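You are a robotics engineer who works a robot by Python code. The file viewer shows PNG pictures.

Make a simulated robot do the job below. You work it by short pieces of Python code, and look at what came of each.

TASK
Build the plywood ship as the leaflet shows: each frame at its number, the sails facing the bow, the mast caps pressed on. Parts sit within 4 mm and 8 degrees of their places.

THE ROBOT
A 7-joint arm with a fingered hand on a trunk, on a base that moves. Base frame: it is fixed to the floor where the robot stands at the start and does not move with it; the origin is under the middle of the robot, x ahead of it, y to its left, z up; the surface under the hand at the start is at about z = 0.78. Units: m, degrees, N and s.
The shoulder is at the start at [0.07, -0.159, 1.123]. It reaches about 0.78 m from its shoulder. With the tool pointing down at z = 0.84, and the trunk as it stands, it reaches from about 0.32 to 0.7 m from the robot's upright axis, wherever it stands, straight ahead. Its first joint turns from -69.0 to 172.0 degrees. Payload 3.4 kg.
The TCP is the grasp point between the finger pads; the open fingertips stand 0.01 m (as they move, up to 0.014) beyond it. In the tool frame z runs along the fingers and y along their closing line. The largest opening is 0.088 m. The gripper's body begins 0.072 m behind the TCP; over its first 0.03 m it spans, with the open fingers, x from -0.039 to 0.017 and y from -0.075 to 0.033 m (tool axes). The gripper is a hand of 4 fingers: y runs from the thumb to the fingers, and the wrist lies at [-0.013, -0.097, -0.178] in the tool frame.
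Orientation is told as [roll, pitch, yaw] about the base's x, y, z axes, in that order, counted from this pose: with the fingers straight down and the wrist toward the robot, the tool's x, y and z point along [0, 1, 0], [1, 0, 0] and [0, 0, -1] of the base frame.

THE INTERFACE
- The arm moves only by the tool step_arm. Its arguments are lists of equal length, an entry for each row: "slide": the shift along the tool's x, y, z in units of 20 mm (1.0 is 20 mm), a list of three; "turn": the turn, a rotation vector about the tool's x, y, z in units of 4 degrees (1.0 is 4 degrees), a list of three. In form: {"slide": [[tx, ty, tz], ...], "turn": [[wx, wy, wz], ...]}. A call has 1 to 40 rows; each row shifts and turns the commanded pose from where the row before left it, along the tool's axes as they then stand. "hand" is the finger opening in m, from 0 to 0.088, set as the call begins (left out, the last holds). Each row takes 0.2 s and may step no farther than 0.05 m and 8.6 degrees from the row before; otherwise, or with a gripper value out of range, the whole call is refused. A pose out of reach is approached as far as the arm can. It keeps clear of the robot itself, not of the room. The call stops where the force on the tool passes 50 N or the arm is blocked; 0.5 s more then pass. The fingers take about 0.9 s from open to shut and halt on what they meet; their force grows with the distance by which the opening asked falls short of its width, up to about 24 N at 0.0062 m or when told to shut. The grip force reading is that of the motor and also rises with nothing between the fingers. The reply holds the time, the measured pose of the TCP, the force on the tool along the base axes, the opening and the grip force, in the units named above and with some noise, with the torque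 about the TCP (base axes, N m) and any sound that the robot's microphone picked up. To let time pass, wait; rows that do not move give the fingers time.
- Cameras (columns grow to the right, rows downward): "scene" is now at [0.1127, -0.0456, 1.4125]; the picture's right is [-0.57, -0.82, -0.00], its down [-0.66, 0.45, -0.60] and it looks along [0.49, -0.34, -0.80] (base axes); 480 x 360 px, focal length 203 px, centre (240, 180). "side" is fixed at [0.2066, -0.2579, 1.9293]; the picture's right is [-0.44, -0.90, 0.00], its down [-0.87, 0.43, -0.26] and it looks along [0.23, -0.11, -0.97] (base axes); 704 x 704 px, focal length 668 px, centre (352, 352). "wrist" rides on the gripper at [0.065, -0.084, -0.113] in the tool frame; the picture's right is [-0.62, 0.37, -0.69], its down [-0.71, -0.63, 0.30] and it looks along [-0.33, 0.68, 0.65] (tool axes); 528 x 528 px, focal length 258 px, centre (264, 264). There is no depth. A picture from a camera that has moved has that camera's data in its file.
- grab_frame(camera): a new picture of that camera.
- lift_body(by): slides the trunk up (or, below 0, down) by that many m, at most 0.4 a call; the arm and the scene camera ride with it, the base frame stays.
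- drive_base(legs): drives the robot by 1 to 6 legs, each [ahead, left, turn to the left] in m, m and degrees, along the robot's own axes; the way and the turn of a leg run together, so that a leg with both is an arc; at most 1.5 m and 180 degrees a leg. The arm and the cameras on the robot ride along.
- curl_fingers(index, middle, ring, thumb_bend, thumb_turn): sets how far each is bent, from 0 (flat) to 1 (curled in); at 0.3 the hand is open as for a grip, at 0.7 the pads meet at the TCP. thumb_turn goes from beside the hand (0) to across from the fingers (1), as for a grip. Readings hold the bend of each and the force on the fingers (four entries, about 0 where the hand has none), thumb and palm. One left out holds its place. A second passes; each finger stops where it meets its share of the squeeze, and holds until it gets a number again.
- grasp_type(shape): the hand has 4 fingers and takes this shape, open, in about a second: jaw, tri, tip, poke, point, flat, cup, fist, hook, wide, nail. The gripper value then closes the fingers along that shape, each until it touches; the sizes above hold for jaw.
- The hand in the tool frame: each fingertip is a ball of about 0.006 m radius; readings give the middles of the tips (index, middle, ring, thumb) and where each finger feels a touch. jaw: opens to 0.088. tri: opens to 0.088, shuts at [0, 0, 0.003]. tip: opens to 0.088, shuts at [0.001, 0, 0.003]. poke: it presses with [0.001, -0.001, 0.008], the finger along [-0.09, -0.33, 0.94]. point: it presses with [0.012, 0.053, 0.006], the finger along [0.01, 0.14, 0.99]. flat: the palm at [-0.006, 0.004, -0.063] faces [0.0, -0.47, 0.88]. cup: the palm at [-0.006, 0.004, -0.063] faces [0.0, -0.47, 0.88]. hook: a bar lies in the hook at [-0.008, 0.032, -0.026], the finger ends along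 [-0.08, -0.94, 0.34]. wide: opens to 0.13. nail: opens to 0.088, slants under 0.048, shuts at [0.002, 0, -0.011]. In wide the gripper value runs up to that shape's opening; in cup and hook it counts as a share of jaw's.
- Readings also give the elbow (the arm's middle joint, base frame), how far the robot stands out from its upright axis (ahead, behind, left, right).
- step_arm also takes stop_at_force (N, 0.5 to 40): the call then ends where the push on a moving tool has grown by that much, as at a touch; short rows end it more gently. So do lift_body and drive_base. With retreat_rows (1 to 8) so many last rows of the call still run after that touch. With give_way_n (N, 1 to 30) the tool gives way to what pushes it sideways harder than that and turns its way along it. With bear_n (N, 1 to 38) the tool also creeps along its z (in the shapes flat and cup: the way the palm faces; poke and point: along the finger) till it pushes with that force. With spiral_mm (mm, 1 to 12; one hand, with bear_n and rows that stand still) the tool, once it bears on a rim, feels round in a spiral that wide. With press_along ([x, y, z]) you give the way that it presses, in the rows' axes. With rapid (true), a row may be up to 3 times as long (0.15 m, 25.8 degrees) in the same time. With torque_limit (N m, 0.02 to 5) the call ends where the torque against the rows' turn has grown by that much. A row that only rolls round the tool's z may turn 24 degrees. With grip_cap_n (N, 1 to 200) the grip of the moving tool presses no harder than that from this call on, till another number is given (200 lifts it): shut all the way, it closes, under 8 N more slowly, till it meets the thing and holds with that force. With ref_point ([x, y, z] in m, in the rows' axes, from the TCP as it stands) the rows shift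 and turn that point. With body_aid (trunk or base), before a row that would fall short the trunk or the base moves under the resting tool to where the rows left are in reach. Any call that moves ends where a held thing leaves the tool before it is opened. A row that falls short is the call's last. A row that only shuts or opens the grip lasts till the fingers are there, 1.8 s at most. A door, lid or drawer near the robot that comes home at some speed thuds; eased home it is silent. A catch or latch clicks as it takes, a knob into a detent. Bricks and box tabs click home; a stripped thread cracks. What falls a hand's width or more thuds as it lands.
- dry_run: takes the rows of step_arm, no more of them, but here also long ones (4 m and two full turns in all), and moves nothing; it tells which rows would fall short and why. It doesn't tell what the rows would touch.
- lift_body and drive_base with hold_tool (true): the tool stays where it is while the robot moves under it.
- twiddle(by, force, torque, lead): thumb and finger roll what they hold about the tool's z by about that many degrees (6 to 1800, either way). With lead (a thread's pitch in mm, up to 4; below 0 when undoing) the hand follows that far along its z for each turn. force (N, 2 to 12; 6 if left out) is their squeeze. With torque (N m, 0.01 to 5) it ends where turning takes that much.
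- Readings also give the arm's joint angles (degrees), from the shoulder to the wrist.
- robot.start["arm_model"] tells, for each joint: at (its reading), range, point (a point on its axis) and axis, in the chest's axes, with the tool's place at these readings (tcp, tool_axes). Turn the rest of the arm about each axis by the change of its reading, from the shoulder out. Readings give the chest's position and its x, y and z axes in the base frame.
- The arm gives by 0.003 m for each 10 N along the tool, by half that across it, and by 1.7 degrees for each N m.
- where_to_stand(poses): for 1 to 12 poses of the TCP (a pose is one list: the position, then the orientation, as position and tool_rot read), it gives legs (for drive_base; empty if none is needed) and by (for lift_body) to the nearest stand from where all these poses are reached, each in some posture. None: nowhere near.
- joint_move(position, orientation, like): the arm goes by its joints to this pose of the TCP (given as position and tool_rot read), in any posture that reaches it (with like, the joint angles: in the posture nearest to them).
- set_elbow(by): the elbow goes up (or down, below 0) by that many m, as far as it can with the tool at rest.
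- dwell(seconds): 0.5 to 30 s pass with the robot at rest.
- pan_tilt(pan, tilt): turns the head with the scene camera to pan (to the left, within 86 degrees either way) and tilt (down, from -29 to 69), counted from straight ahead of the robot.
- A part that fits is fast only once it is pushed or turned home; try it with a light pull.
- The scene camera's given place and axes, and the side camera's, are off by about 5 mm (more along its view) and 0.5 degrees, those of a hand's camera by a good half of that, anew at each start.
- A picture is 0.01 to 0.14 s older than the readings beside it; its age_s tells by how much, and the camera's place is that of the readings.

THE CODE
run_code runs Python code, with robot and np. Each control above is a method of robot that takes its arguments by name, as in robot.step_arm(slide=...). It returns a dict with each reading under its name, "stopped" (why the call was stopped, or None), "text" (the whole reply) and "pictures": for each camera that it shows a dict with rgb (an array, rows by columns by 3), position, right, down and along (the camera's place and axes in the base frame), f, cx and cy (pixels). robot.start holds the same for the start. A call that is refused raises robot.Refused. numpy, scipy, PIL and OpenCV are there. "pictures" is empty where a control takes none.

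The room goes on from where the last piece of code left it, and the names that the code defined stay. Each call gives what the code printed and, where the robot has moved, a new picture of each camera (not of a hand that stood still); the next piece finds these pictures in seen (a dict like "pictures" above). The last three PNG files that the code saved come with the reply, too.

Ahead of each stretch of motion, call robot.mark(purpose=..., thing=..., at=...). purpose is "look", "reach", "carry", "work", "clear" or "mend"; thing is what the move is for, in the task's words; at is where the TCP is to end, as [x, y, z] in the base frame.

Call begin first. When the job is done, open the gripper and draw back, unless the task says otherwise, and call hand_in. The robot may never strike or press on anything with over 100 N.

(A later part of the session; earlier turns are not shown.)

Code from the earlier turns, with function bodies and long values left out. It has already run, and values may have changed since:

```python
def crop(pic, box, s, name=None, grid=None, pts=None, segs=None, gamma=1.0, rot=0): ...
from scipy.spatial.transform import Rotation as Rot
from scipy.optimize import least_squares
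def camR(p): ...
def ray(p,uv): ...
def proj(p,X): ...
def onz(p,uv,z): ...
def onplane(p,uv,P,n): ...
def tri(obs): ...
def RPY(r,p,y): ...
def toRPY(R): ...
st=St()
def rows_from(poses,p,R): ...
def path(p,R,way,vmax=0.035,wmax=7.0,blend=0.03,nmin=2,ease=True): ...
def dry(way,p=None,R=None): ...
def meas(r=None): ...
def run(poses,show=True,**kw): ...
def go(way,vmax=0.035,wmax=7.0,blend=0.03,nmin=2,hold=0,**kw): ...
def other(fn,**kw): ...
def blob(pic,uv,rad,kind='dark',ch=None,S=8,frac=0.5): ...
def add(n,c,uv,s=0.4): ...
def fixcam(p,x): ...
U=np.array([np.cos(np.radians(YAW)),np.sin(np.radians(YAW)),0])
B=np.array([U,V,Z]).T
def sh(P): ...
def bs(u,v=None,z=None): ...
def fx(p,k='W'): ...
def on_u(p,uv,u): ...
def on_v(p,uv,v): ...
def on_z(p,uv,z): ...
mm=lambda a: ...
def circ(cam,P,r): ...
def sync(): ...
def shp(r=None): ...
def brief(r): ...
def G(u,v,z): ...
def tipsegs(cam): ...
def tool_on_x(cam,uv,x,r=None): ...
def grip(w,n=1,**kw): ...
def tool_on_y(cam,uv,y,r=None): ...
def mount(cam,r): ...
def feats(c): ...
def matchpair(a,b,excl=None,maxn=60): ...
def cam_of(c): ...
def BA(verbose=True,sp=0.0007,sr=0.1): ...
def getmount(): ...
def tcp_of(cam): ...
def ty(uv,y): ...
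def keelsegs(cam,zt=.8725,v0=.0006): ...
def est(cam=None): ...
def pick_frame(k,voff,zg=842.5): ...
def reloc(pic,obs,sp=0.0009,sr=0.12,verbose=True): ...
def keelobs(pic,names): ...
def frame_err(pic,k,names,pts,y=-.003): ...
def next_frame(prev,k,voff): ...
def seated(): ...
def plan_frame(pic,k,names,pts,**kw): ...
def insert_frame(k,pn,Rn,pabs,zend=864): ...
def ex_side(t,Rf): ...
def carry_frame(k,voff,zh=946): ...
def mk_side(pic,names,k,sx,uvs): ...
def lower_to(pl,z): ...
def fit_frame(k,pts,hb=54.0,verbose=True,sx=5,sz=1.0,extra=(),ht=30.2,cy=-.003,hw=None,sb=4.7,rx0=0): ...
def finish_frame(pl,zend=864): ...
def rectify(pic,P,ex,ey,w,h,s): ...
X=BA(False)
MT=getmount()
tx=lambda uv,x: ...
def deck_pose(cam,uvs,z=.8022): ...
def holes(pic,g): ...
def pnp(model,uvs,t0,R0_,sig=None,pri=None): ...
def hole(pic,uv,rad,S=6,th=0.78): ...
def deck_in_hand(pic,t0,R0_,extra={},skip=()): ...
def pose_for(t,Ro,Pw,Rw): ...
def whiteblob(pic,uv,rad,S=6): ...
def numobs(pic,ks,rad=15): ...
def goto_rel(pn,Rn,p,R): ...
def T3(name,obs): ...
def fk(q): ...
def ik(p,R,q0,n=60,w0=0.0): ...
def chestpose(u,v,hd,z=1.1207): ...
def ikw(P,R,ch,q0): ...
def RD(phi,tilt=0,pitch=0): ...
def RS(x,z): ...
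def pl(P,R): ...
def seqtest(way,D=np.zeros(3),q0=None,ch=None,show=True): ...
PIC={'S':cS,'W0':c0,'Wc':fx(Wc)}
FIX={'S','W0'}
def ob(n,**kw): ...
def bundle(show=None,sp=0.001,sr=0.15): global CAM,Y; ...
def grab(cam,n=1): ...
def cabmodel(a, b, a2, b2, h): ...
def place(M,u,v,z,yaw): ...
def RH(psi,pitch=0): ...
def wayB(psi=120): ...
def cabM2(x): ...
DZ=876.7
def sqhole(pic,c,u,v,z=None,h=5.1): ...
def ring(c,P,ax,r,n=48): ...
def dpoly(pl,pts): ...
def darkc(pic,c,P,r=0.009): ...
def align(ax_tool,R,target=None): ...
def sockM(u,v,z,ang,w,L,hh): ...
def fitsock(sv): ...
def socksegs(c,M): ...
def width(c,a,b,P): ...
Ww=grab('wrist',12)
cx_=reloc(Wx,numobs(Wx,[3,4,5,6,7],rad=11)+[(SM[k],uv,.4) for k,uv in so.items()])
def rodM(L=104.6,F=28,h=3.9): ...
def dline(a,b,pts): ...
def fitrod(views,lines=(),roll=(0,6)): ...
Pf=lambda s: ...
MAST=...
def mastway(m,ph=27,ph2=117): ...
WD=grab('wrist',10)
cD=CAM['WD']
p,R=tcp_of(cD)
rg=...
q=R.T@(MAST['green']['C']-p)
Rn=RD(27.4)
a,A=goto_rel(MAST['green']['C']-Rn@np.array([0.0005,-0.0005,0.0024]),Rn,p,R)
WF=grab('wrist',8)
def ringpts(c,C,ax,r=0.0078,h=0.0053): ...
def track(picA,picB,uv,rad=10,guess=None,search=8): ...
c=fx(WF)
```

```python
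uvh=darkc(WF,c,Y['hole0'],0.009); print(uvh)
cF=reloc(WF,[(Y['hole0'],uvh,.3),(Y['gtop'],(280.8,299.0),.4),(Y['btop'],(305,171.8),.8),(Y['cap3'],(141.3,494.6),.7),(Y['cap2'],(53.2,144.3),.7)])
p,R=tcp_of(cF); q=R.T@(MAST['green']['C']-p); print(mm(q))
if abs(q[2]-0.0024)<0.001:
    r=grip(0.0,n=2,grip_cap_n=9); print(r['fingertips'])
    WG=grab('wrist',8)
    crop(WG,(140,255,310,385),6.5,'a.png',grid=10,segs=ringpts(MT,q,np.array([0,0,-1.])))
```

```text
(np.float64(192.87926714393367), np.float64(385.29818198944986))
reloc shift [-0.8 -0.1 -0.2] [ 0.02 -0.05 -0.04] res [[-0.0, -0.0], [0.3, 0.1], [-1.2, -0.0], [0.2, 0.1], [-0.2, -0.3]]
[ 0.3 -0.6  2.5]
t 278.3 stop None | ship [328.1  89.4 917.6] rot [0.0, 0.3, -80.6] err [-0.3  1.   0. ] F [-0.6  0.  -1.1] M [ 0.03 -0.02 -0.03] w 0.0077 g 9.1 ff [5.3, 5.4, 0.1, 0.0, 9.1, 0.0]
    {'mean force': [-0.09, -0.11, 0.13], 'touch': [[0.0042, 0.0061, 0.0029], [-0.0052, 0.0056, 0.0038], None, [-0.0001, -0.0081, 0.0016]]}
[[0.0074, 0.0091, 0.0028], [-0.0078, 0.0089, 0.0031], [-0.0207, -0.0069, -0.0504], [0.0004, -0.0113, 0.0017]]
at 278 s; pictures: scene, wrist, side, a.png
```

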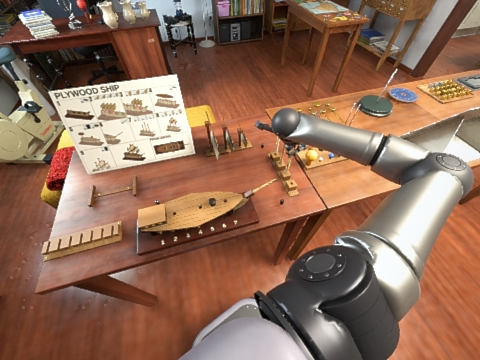

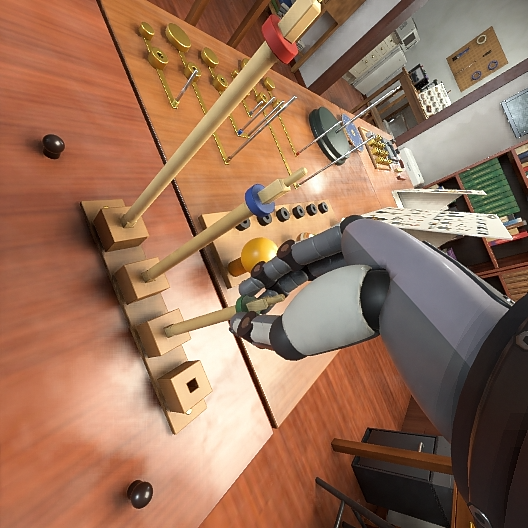

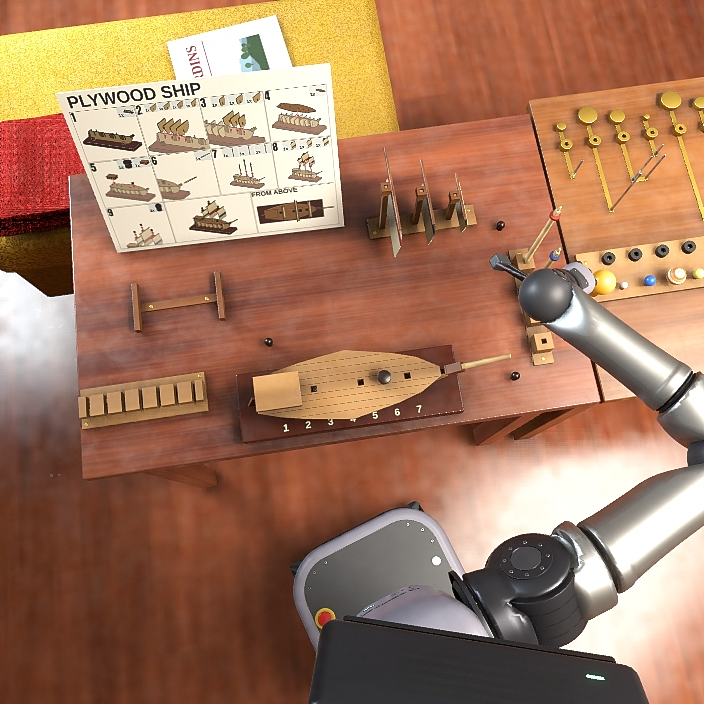

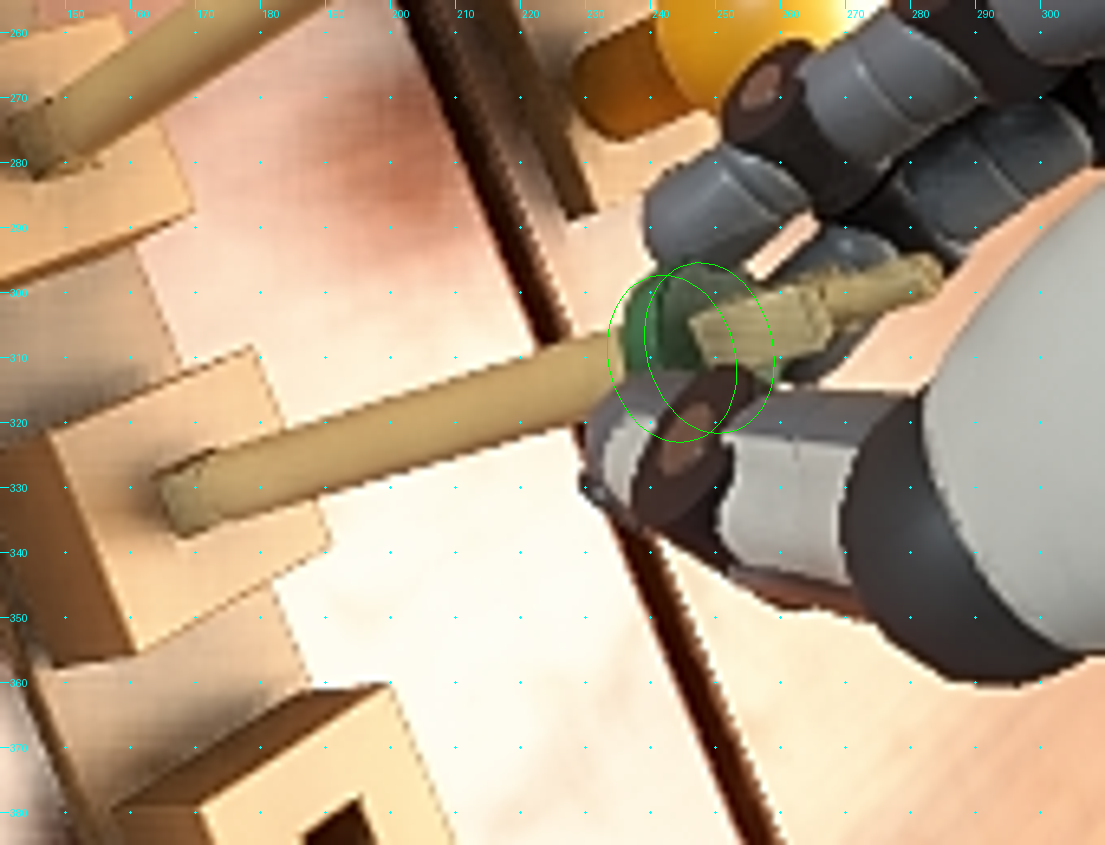

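```python
robot.mark(purpose='carry',thing='green mast',at=G(-75.8,0.7,982).tolist())
p0=st.p.copy()
r=go([(p0+[0,0,0.04],st.R)],vmax=0.012)
WH=grab('wrist',8)
crop(WH,(130,270,310,370),6.5,'b.png',grid=10)
if r['finger forces'][4]>4:
    way=[(p0+[0,0,0.06]-U*0.004,st.R),(G(240,85,1035),RD(45)),(G(-50,20,1055),RD(115)),(G(-75.8,0.7,1038),RD(116.8))]
    r=go(way,vmax=0.035,wmax=7,blend=[0.02,0.05,0.02],hold=2)
    print(r['fingertips'],r['joint angles'],mm(sh(r['elbow'])))
    WI=grab('wrist',12); SI=grab('side',12); CI=grab('scene',8)
    crop(WI,(110,270,310,390),6,'a.png',grid=10)
    crop(SI,(270,330,370,430),10,'c.png',grid=10)
```

```text
t 280.1 stop None | ship [328.2  89.1 955.7] rot [0.0, 0.3, -80.6] err [-0.2  0.7 -1.9] F [ 0.1  0.3 -0.5] M [-0.01 -0.    0.01] w 0.006 g 8.7 ff [4.9, 5.0, 0.0, 0.0, 9.0, 0.1]
    {'touch': [[0.0061, 0.0066, 0.0035], [-0.0046, 0.0059, 0.0036], None, [0.0014, -0.0077, 0.0027]]}
t 284.7 stop None | ship [ -76.6    1.  1037.3] rot [0.1, -0.2, 9.1] err [-0.8  0.3 -0.7] F [ 0.   0.3 -1.2] M [ 0.01  0.03 -0.03] w 0.0063 g 9.2 ff [5.1, 5.1, 0.0, 0.0, 8.9, 0.0]
    {'mean force': [0.1, -0.13, -0.31], 'touch': [[0.0055, 0.0056, 0.0039], [-0.0046, 0.0054, 0.003], None, [0.0014, -0.0074, 0.0028]]}
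[[0.0076, 0.0092, 0.004], [-0.0078, 0.0089, 0.0031], [-0.021, -0.0034, -0.0541], [0.0014, -0.0124, 0.0032]] [86.8, 45.3, 113.0, 126.2, 65.3, 94.6, -113.9] [ 256.8  -61.7 1116.4]
at 285 s; pictures: scene, wrist, side, b.png, a.png, c.png
```

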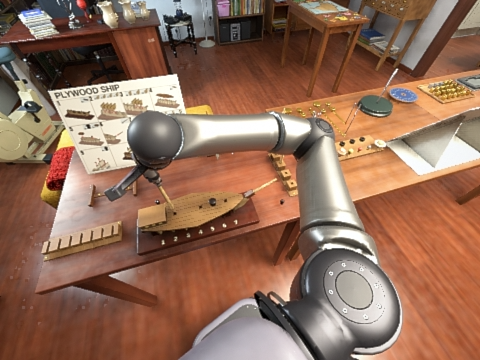

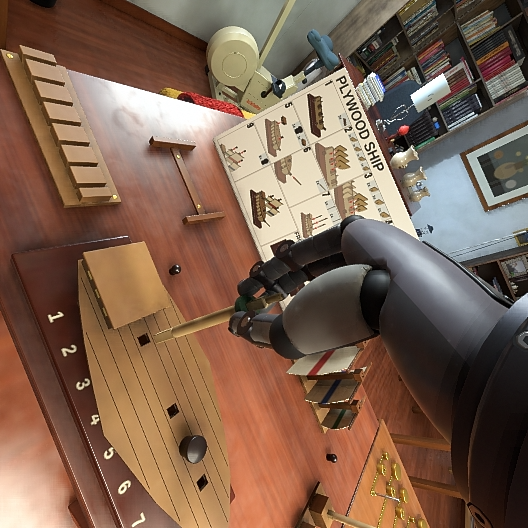

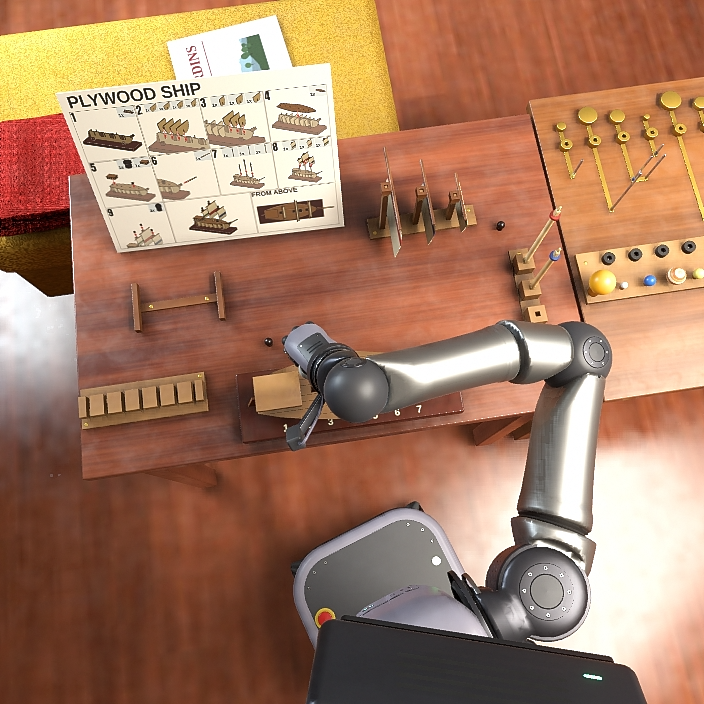

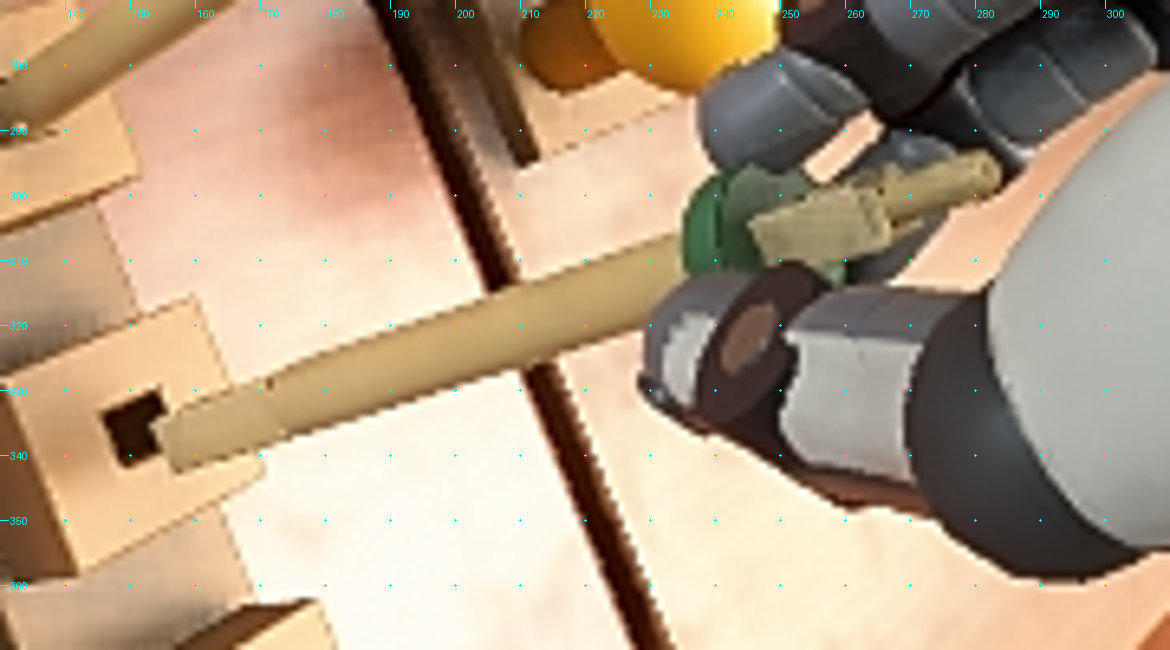

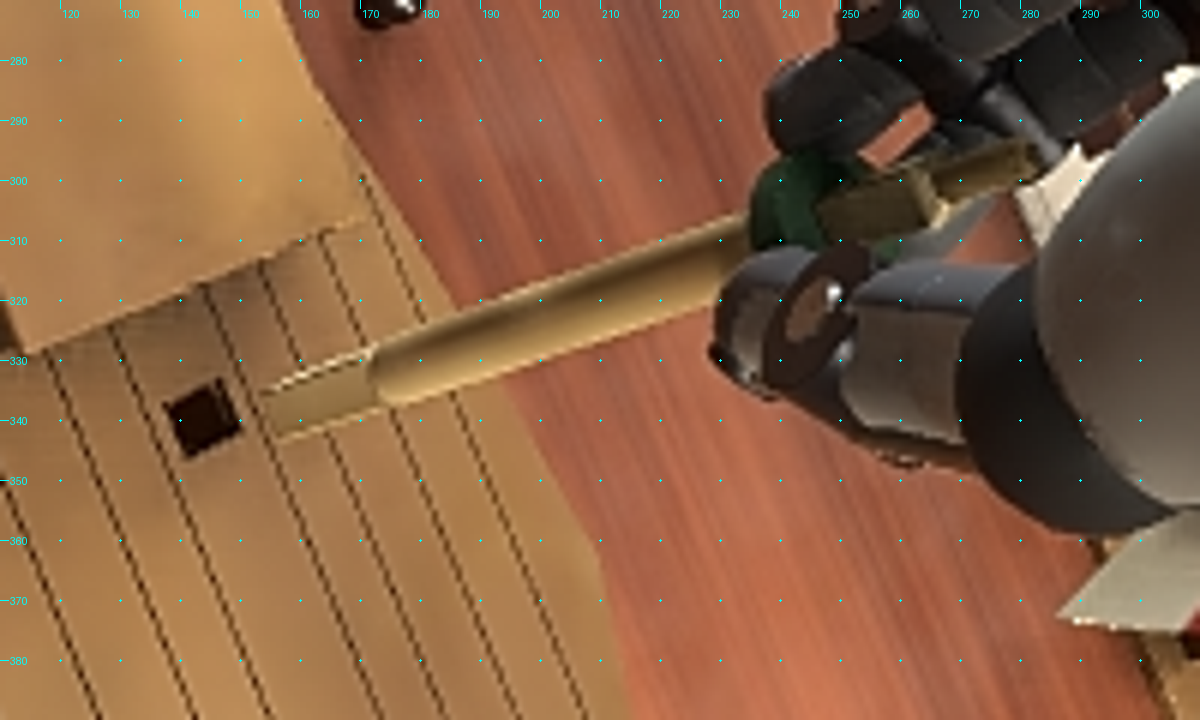

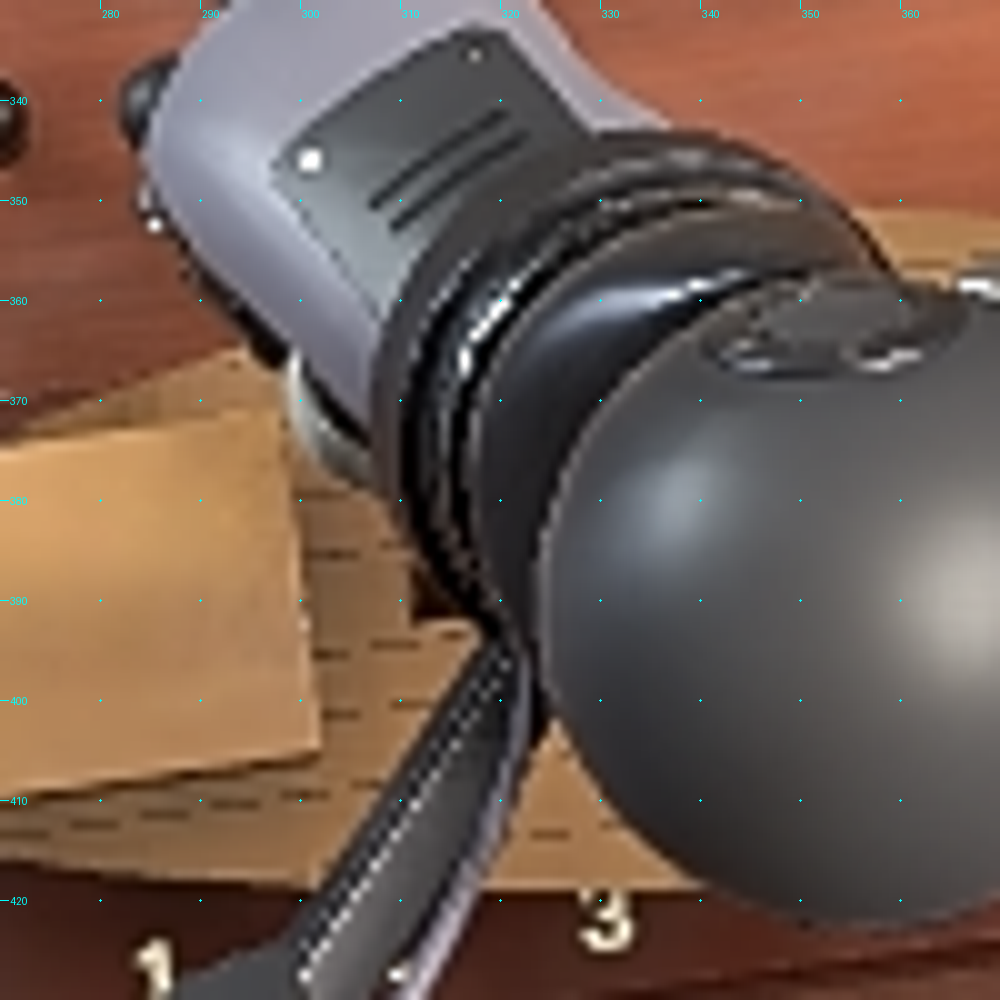

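```python
crop(WI,(133,320,183,352),22,'a.png',grid=5)
crop(WI,(228,285,290,320),18,'b.png',grid=5,gamma=0.55)
crop(WH,(140,320,185,350),22,'c.png',grid=5)
```

```text
at 285 s; pictures: a.png, b.png, c.png
```

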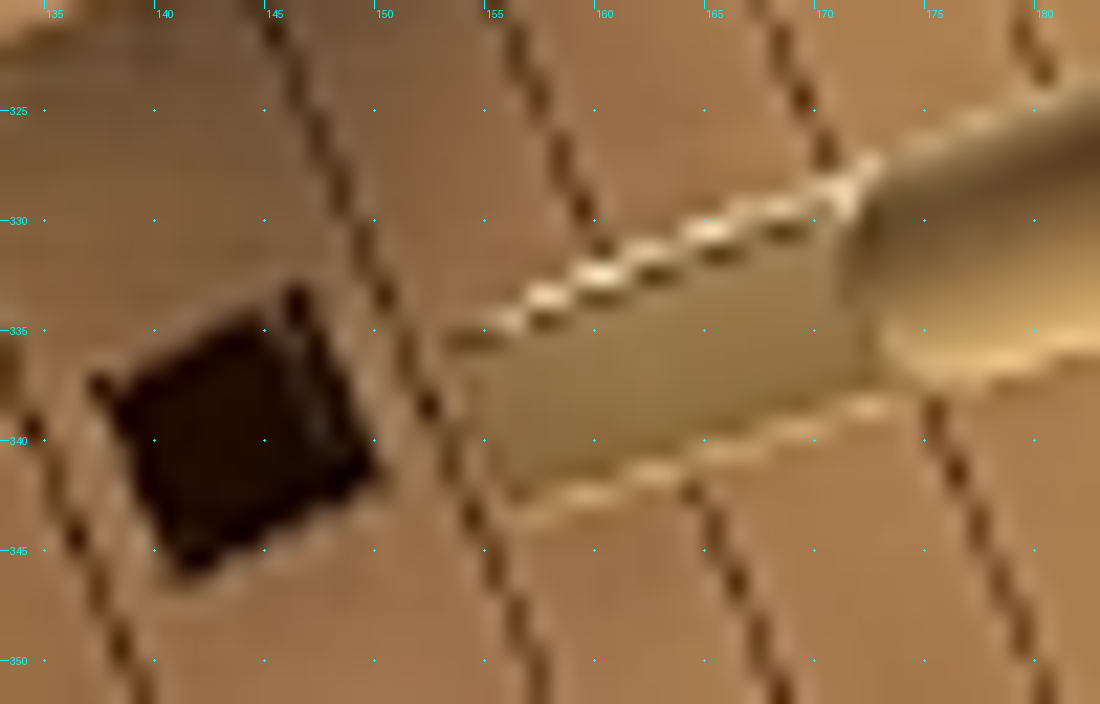

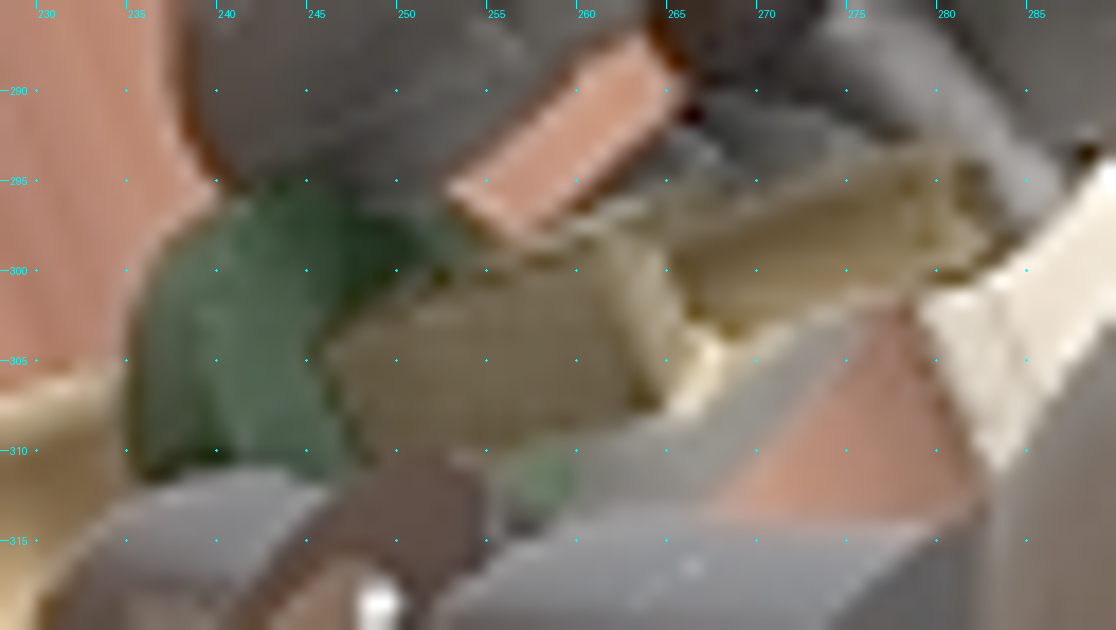

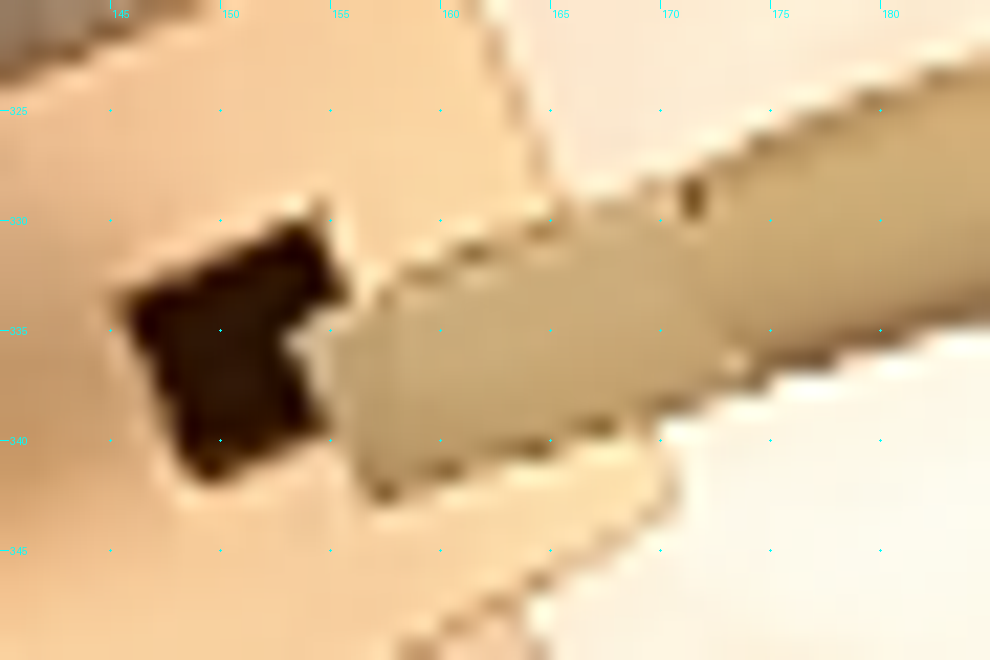

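```python
def mastM(L,F=31.5,h=3.9):
    "origin at the collar's middle, z up; N = face toward the hand camera (-y), A = toward picture top (-x)"
    return {k:np.array(v)/1000 for k,v in {'top':(0,0,28.2),'end':(0,0,-L),'eA':(-h,-h,-L),'eB':(h,-h,-L),'sA':(-h,-h,F-L),'sB':(h,-h,F-L),'hA':(-3,-3,2.65),'hB':(3,-3,2.65),'tA':(-3,-3,16.2),'tB':(3,-3,16.2)}.items()}
Rm0=RD(116.8).T@B     # nominal mast frame in the tool
def fitmast(L,o,ringb,touch,yaw=(0,3),sig={}):
    def res(x):
        M=mastM(x[6],x[7],x[8]); t=x[:3]/1000; R=Rm0@Rot.from_rotvec(x[3:6],degrees=True).as_matrix()
        e=[(proj(MT,t+R@M[k])-uv)/sig.get(k,.35 if k[0]=='e' else .7) for k,uv in o.items()]
        e+=[dpoly(ring(MT,t-R[:,2]*0.00265,R[:,2],0.0078,120),ringb)/.4]
        e+=[[(x[0]-touch[0])/.5,(x[1]-touch[1])/.4,(x[6]-L)/.6,(x[7]-31.5)/1.5,(x[8]-3.9)/.15,(x[5]-yaw[0])/yaw[1]]]
        return np.concatenate(e)
    s=least_squares(res,[0.5,-0.5,2,0,0,0,L,31.5,3.9]); x=s.x; t=x[:3]/1000; R=Rm0@Rot.from_rotvec(x[3:6],degrees=True).as_matrix(); M=mastM(*x[6:])
    print('collar',x[:3].round(2),'rot',x[3:6].round(2),x[6:].round(1),'sd',np.sqrt(np.diag(np.linalg.inv(s.jac.T@s.jac)))[:6].round(2),'max',np.abs(s.fun).max().round(1),'foot',mm(t+R@M['end']))
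    return t+R@M['end'],R,{k:v-M['end'] for k,v in M.items()}
o={'eA':(153.0,335.4),'eB':(156.2,343.2),'sA':(170.3,329.7),'sB':(173.3,338.1),'top':(281.7,296.6),'hA':(245.8,304.3),'tA':(261,299),'tB':(264.6,308)}
tm,Rm,MM=fitmast(126.6,o,[(234.9,305),(235.8,300.5),(238.5,297),(235.4,310)],(0.8,-0.5),sig={'tA':1.5,'tB':1.5})
def shipobs(pic,nums,holes):
    c=fx(pic); return numobs(pic,nums,rad=11)+[(X[k],darkc(pic,c,X[k],0.0095),.3) for k in holes]
cI=reloc(WI,shipobs(WI,[1,2,5,6],['d1','d2','d3'])); p,R=tcp_of(cI); Pf=p+R@tm
print('foot',mm(sh(Pf)),Rot.from_matrix(B.T@R@Rm).as_rotvec(degrees=True).round(2))
cc=fx(CI,'C'); crop(CI,(145,175,195,225),18,'a.png',grid=5,pts=[proj(cc,Pf),proj(cc,X['d1']),proj(cc,X['d2'])])
```

```text
collar [ 0.89 -0.29  0.95] rot [-0.14 -1.33 -0.1 ] [126.6  33.4   3.8] sd [0.27 0.35 0.52 0.19 0.12 1.94] max 1.2 foot [ -1.6  -1.9 127.5]
reloc shift [-0.1 -0.  -0.5] [ 0.03  0.03 -0.02] res [[-0.1, 0.2], [0.2, 0.1], [1.4, -1.2], [-0.1, 0.3], [-0.2, -0.0], [-0.1, -0.0], [-0.0, 0.1]]
foot [-74.2   0.7 909.6] [ 0.06 -1.13  0.03]
at 285 s; pictures: a.png
```

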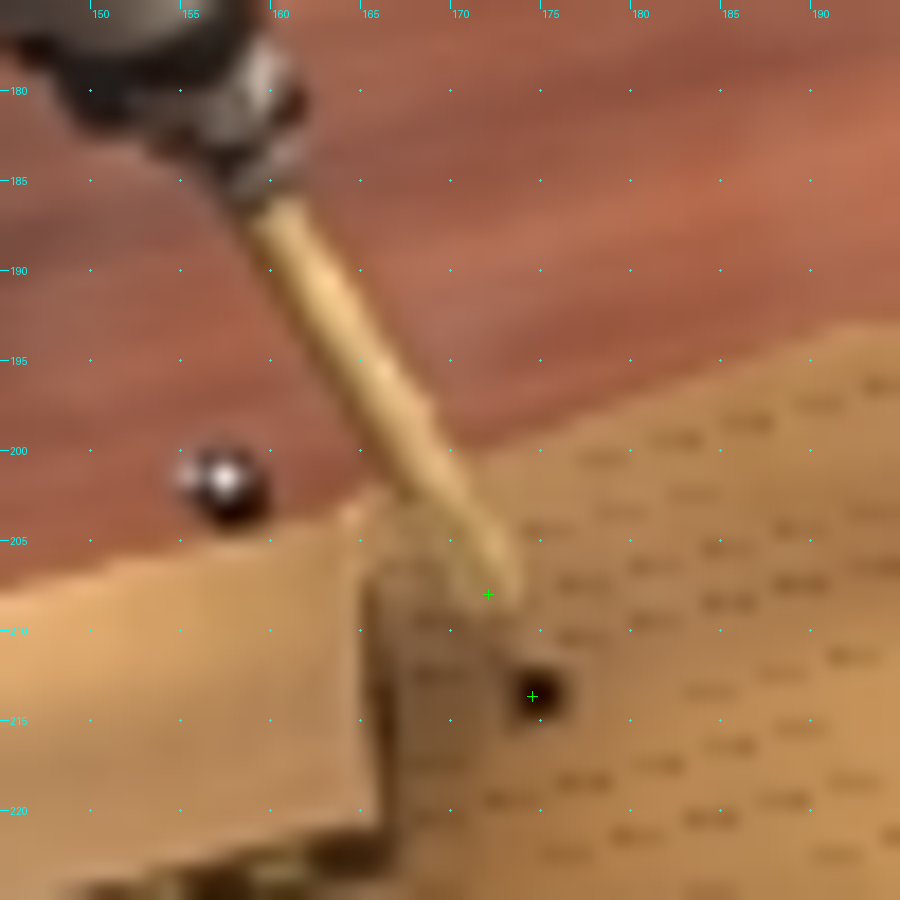

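```python
pn,Rn=pose_for(tm,Rm,G(-75.75,0.78,880),B)
r=go([goto_rel(pn,Rn,p,R)],vmax=0.012,nmin=3,hold=2)
WJ=grab('wrist',12)
def sq(c,u,v,z,h): return proj(c,np.array([G(u+a*h,v+b*h,z) for a,b in((-1,-1),(-1,1),(1,1),(1,-1),(-1,-1))]))
cJ=reloc(WJ,shipobs(WJ,[1,2,5,6],['d2','d3'])); p,R=tcp_of(cJ); Pf=p+R@tm
print('foot',mm(sh(Pf)),Rot.from_matrix(B.T@R@Rm).as_rotvec(degrees=True).round(2))
print('moved',track(WI,WJ,(166,334),rad=5,search=3),track(WI,WJ,(200,322),rad=7,search=3))
crop(WJ,(133,320,183,352),22,'a.png',grid=5,pts=[proj(MT,tm+Rm@MM[k]) for k in('eA','eB','sA','sB')],segs=[sq(cJ,-75.9,0.7,DZ,5.1)])
```

```text
t 286.1 stop None | ship [ -74.9    1.2 1008. ] rot [0.7, -0.1, 9.1] err [-0.   0.4 -0.4] F [ 0.   0.2 -0.2] M [ 0.02 -0.02  0.02] w 0.0063 g 9.0 ff [5.1, 5.1, 0.0, 0.1, 8.8, 0.0]
    {'mean force': [0.19, 0.16, -0.43], 'touch': [[0.0062, 0.0051, 0.0034], [-0.0052, 0.0062, 0.003], None, [0.0017, -0.0075, 0.0026]]}
reloc shift [ 0.1 -0.3 -0.2] [-0.01  0.01  0.  ] res [[-0.1, 0.0], [-0.0, 0.1], [1.1, -1.1], [-0.2, 0.4], [-0.1, 0.0], [-0.0, 0.1]]
foot [-74.5   0.  879.7] [-0.34 -0.59 -0.02]
moved (array([166.9725, 334.0777]), np.float32(0.47742617)) (array([200.0898, 322.0161]), np.float32(0.900724))
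at 286 s; pictures: scene, wrist, side, a.png
```

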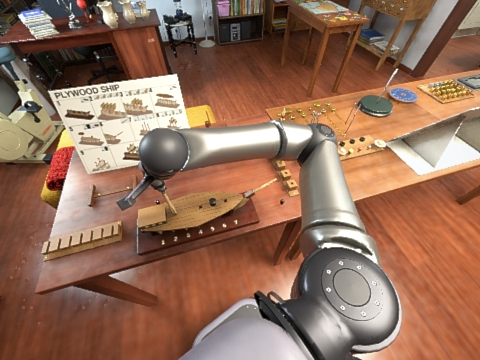

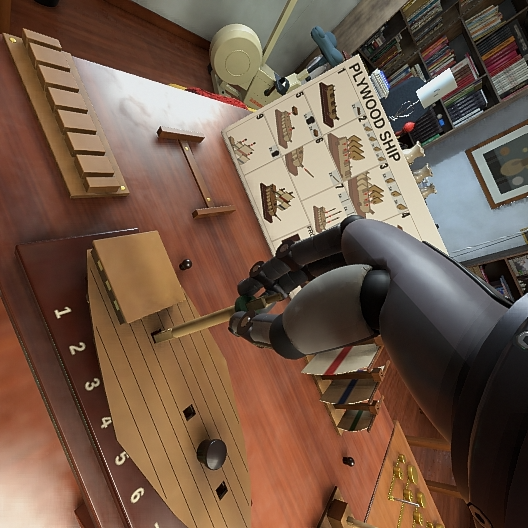

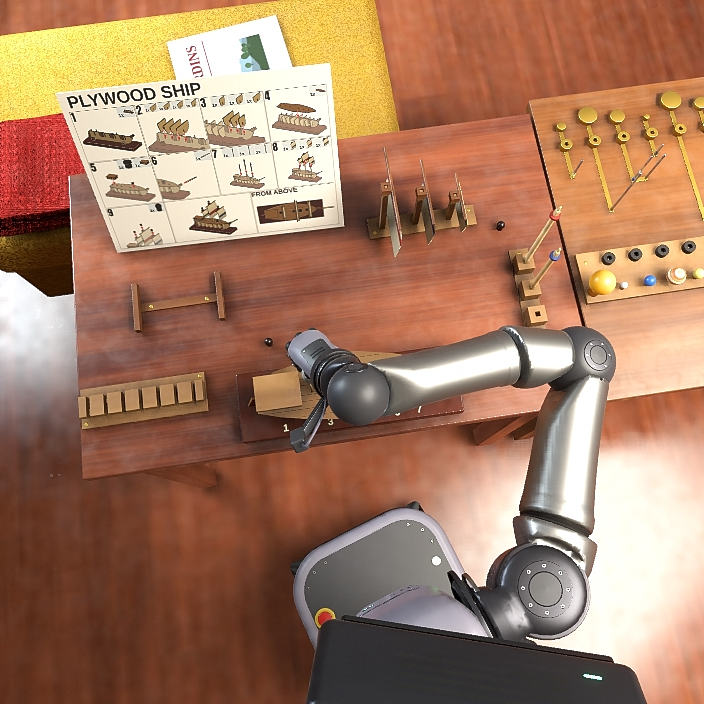

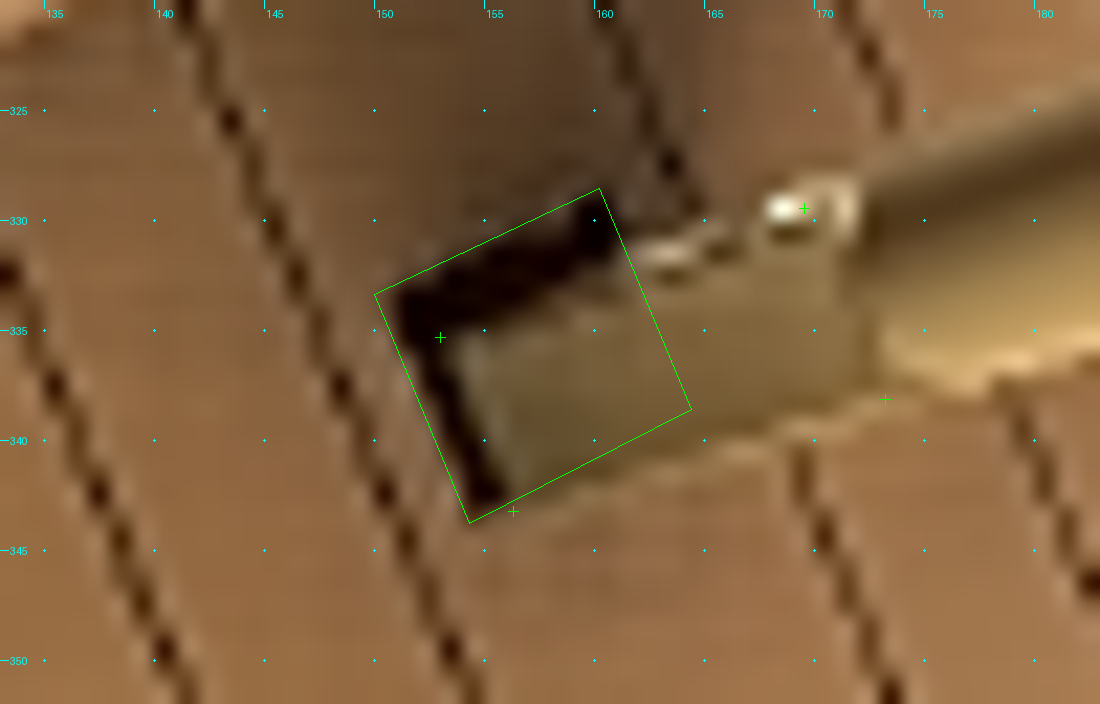

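```python
dl=G(-75.75,0.78,878.2)-Pf
r=go([(st.p+dl,st.R)],vmax=0.002,nmin=2,hold=2)
WK=grab('wrist',12)
cK=reloc(WK,shipobs(WK,[1,2,6],['d2','d3'])); p,R=tcp_of(cK); Pf=p+R@tm
print('foot',mm(sh(Pf)),Rot.from_matrix(B.T@R@Rm).as_rotvec(degrees=True).round(2))
crop(WK,(133,320,183,352),22,'a.png',grid=5,pts=[proj(MT,tm+Rm@MM[k]) for k in('eA','eB','sA','sB')],segs=[sq(cK,-75.9,0.7,DZ,5.1)])
```

```text
t 287.2 stop None | ship [ -75.3    1.8 1005.6] rot [0.7, -0.1, 9.1] err [ 0.8  0.1 -1.4] F [0.1 0.1 0.3] M [ 0.01 -0.03 -0.01] w 0.0063 g 9.8 ff [5.1, 5.1, 0.0, 0.0, 8.9, 0.0]
    {'mean force': [0.3, -0.87, -0.02], 'touch': [[0.0056, 0.0065, 0.0039], [-0.0049, 0.0058, 0.0031], None, [0.001, -0.0082, 0.0031]]}
reloc shift [0.  0.5 0.2] [ 0.02  0.03 -0.05] res [[-0.0, -0.0], [0.1, 0.0], [0.0, 0.2], [-0.0, -0.0], [0.1, -0.1]]
foot [-74.9   0.6 878.1] [-0.41 -0.57 -0.05]
at 287 s; pictures: scene, wrist, side, a.png
```

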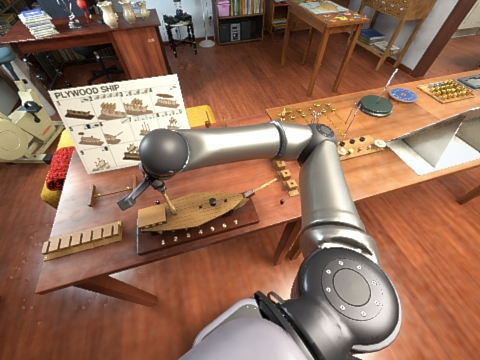

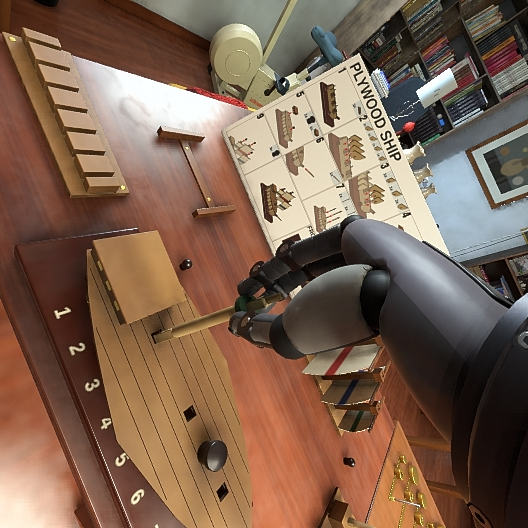

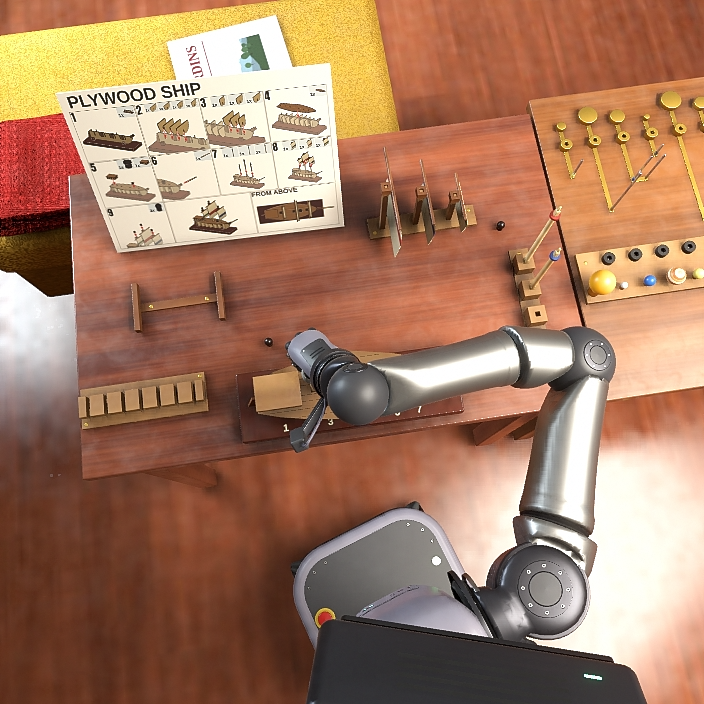

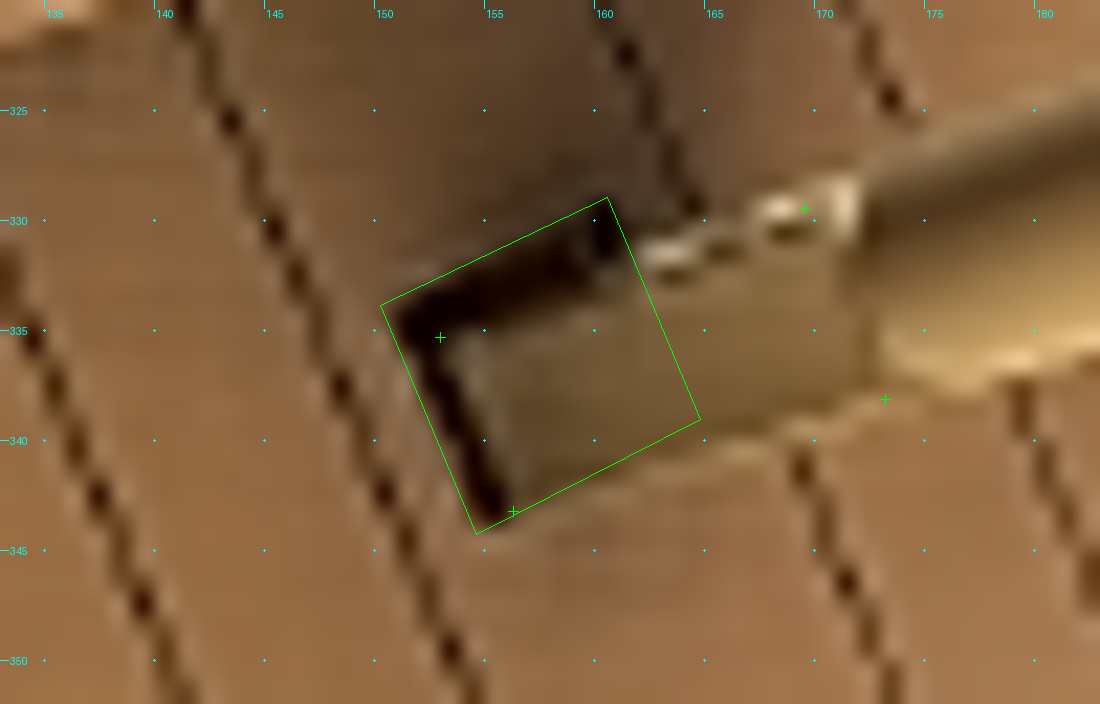

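```python
dl=(G(-75.8,0.78,878)-Pf)*[1,1,0]
robot.mark(purpose='work',thing='green mast',at=G(-75.8,0.7,972).tolist())
a=st.p+dl
ps=[(a+[0,0,-0.0005],st.R),(a+[0,0,-0.0015],st.R)]+[(a+[0,0,-z/1000],st.R) for z in (3,4.5,6,7.5,9.5,12,15,19,23,27,30,32.5,35,37,39)]
r=run(ps,stop_at_force=1.8)
WL=grab('wrist',10)
cL=reloc(WL,shipobs(WL,[1,2,6],['d2','d3'])); p,R=tcp_of(cL); Pf=p+R@tm
print('foot',mm(sh(Pf)),Rot.from_matrix(B.T@R@Rm).as_rotvec(degrees=True).round(2))
crop(WL,(140,280,300,360),7,'a.png',grid=10,pts=[proj(MT,tm+Rm@MM[k]) for k in('eA','eB','sA','sB','top')],segs=[sq(cL,-75.9,0.7,DZ,5.1)],gamma=0.8)
```

```text
t 291.2 stop stopped in row 17: the force on the tool changed by as much as was asked; the commanded pose now lies on the row's line, as far along as the tool got | ship [-75.2   1.9 970.7] rot [0.7, -0.1, 9.1] err [0. 0. 0.] F [-0.  -0.3  0.8] M [ 0.01  0.   -0.02] w 0.0065 g 8.6 ff [5.6, 4.6, 0.0, 0.1, 8.8, 0.1]
    {'touch': [[0.0059, 0.0062, 0.0031], [-0.0054, 0.0059, 0.004], None, [-0.0002, -0.008, 0.0025]], 'stopped in row 17': "the force on the tool changed by as much as was asked; the commanded pose now lies on the row's line, as far along as the tool got"}
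reloc shift [-0.1  0.   0.8] [-0.03  0.02 -0.  ] res [[0.0, -0.1], [-0.0, -0.1], [-0.0, 0.2], [0.0, -0.1], [0.1, 0.0]]
foot [-76.2   0.1 843.1] [-0.39 -0.58  0.05]
at 291 s; pictures: scene, wrist, side, a.png
```

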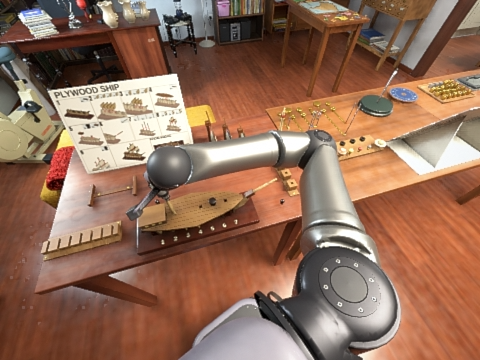

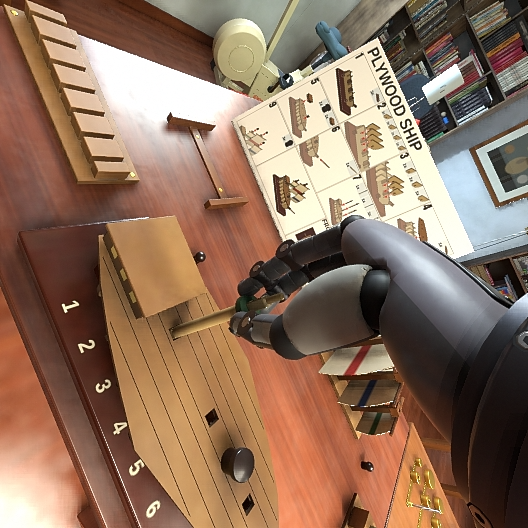

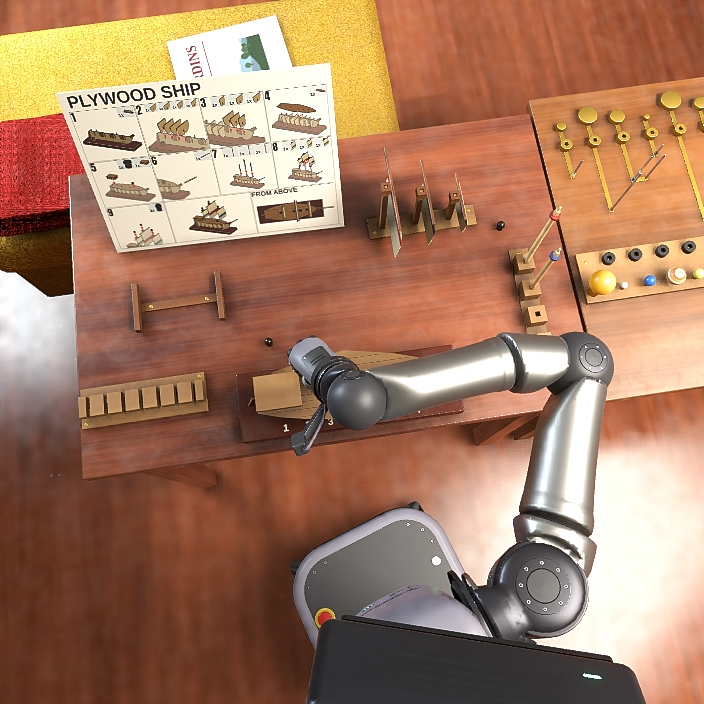

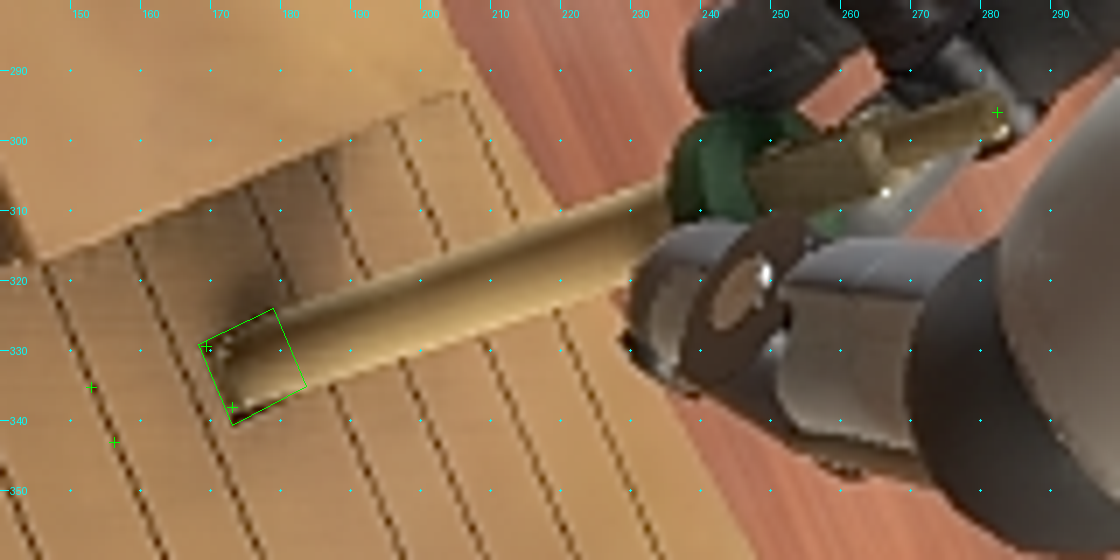

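```python
GQ=np.array([0.0005,-0.0005,0.0028])
def release_up(thing,dz,w=0.032):
    robot.mark(purpose='clear',thing=thing,at=(st.p+[0,0,dz]).tolist())
    p0=st.p.copy()
    return run([(p0,st.R)]*2+path(p0,st.R,[(p0+[0,0,dz],st.R)],vmax=0.025),hand=w)
release_up('green mast',0.05)
WM=grab('wrist',6)
Rn=RD(27.4); pg=MAST['blue']['C']-Rn@GQ
robot.mark(purpose='reach',thing='blue mast',at=pg.tolist())
way=[(G(-40,15,1040),RD(110)),(G(245,110,1040),RD(40)),(pg+[0,0,0.07],Rn),(pg,Rn)]
dry(way)
r=go(way,vmax=0.035,wmax=7,blend=[0.02,0.04,0.025],hold=1)
print(r['joint angles'],mm(sh(r['elbow'])))
WN=grab('wrist',8); SN=grab('side',8); c=fx(WN)
print({k:proj(c,Y[k]).round(1).tolist() for k in('btop','rtop','hole0','cap3','cap2')})
crop(WN,(110,255,310,440),5.5,'a.png',grid=10,segs=ringpts(MT,GQ,np.array([0,0,-1.])),pts=[proj(c,Y[k]) for k in('btop','hole0')])
```

```text
t 293.9 stop None | ship [ -77.5    4.  1019.4] rot [0.7, -0.1, 9.1] err [-2.4  2.1 -1.3] F [-0.3 -0.2  0.5] M [-0.03  0.02  0.01] w 0.0315 g 0.0 ff [0.0, 0.0, 0.0, 0.1, 0.0, 0.0]
every row is in reach
fingertips at the last pose, as now bent (base frame): [[0.446, -0.744, 0.952], [0.431, -0.747, 0.951], [0.414, -0.722, 1.001], [0.432, -0.701, 0.952]]
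t 298.0 stop None | ship [326.7 139.  954.1] rot [0.3, 0.3, -80.7] err [-1.3 -1.4 -2.8] F [0.9 0.8 1. ] M [ 0.06 -0.02  0.01] w 0.0315 g 0.1 ff [0.0, 0.0, 0.0, 0.1, 0.0, 0.1]
[82.3, 82.1, 101.0, 99.5, 52.6, 97.3, -85.5] [ 392.8 -172.2 1115.9]
{'btop': [286.0, 294.2], 'rtop': [312.2, 163.1], 'hole0': [194.3, 432.7], 'cap3': [149.1, 536.9], 'cap2': [67.9, 215.9]}
at 298 s; pictures: scene, wrist, side, a.png
```

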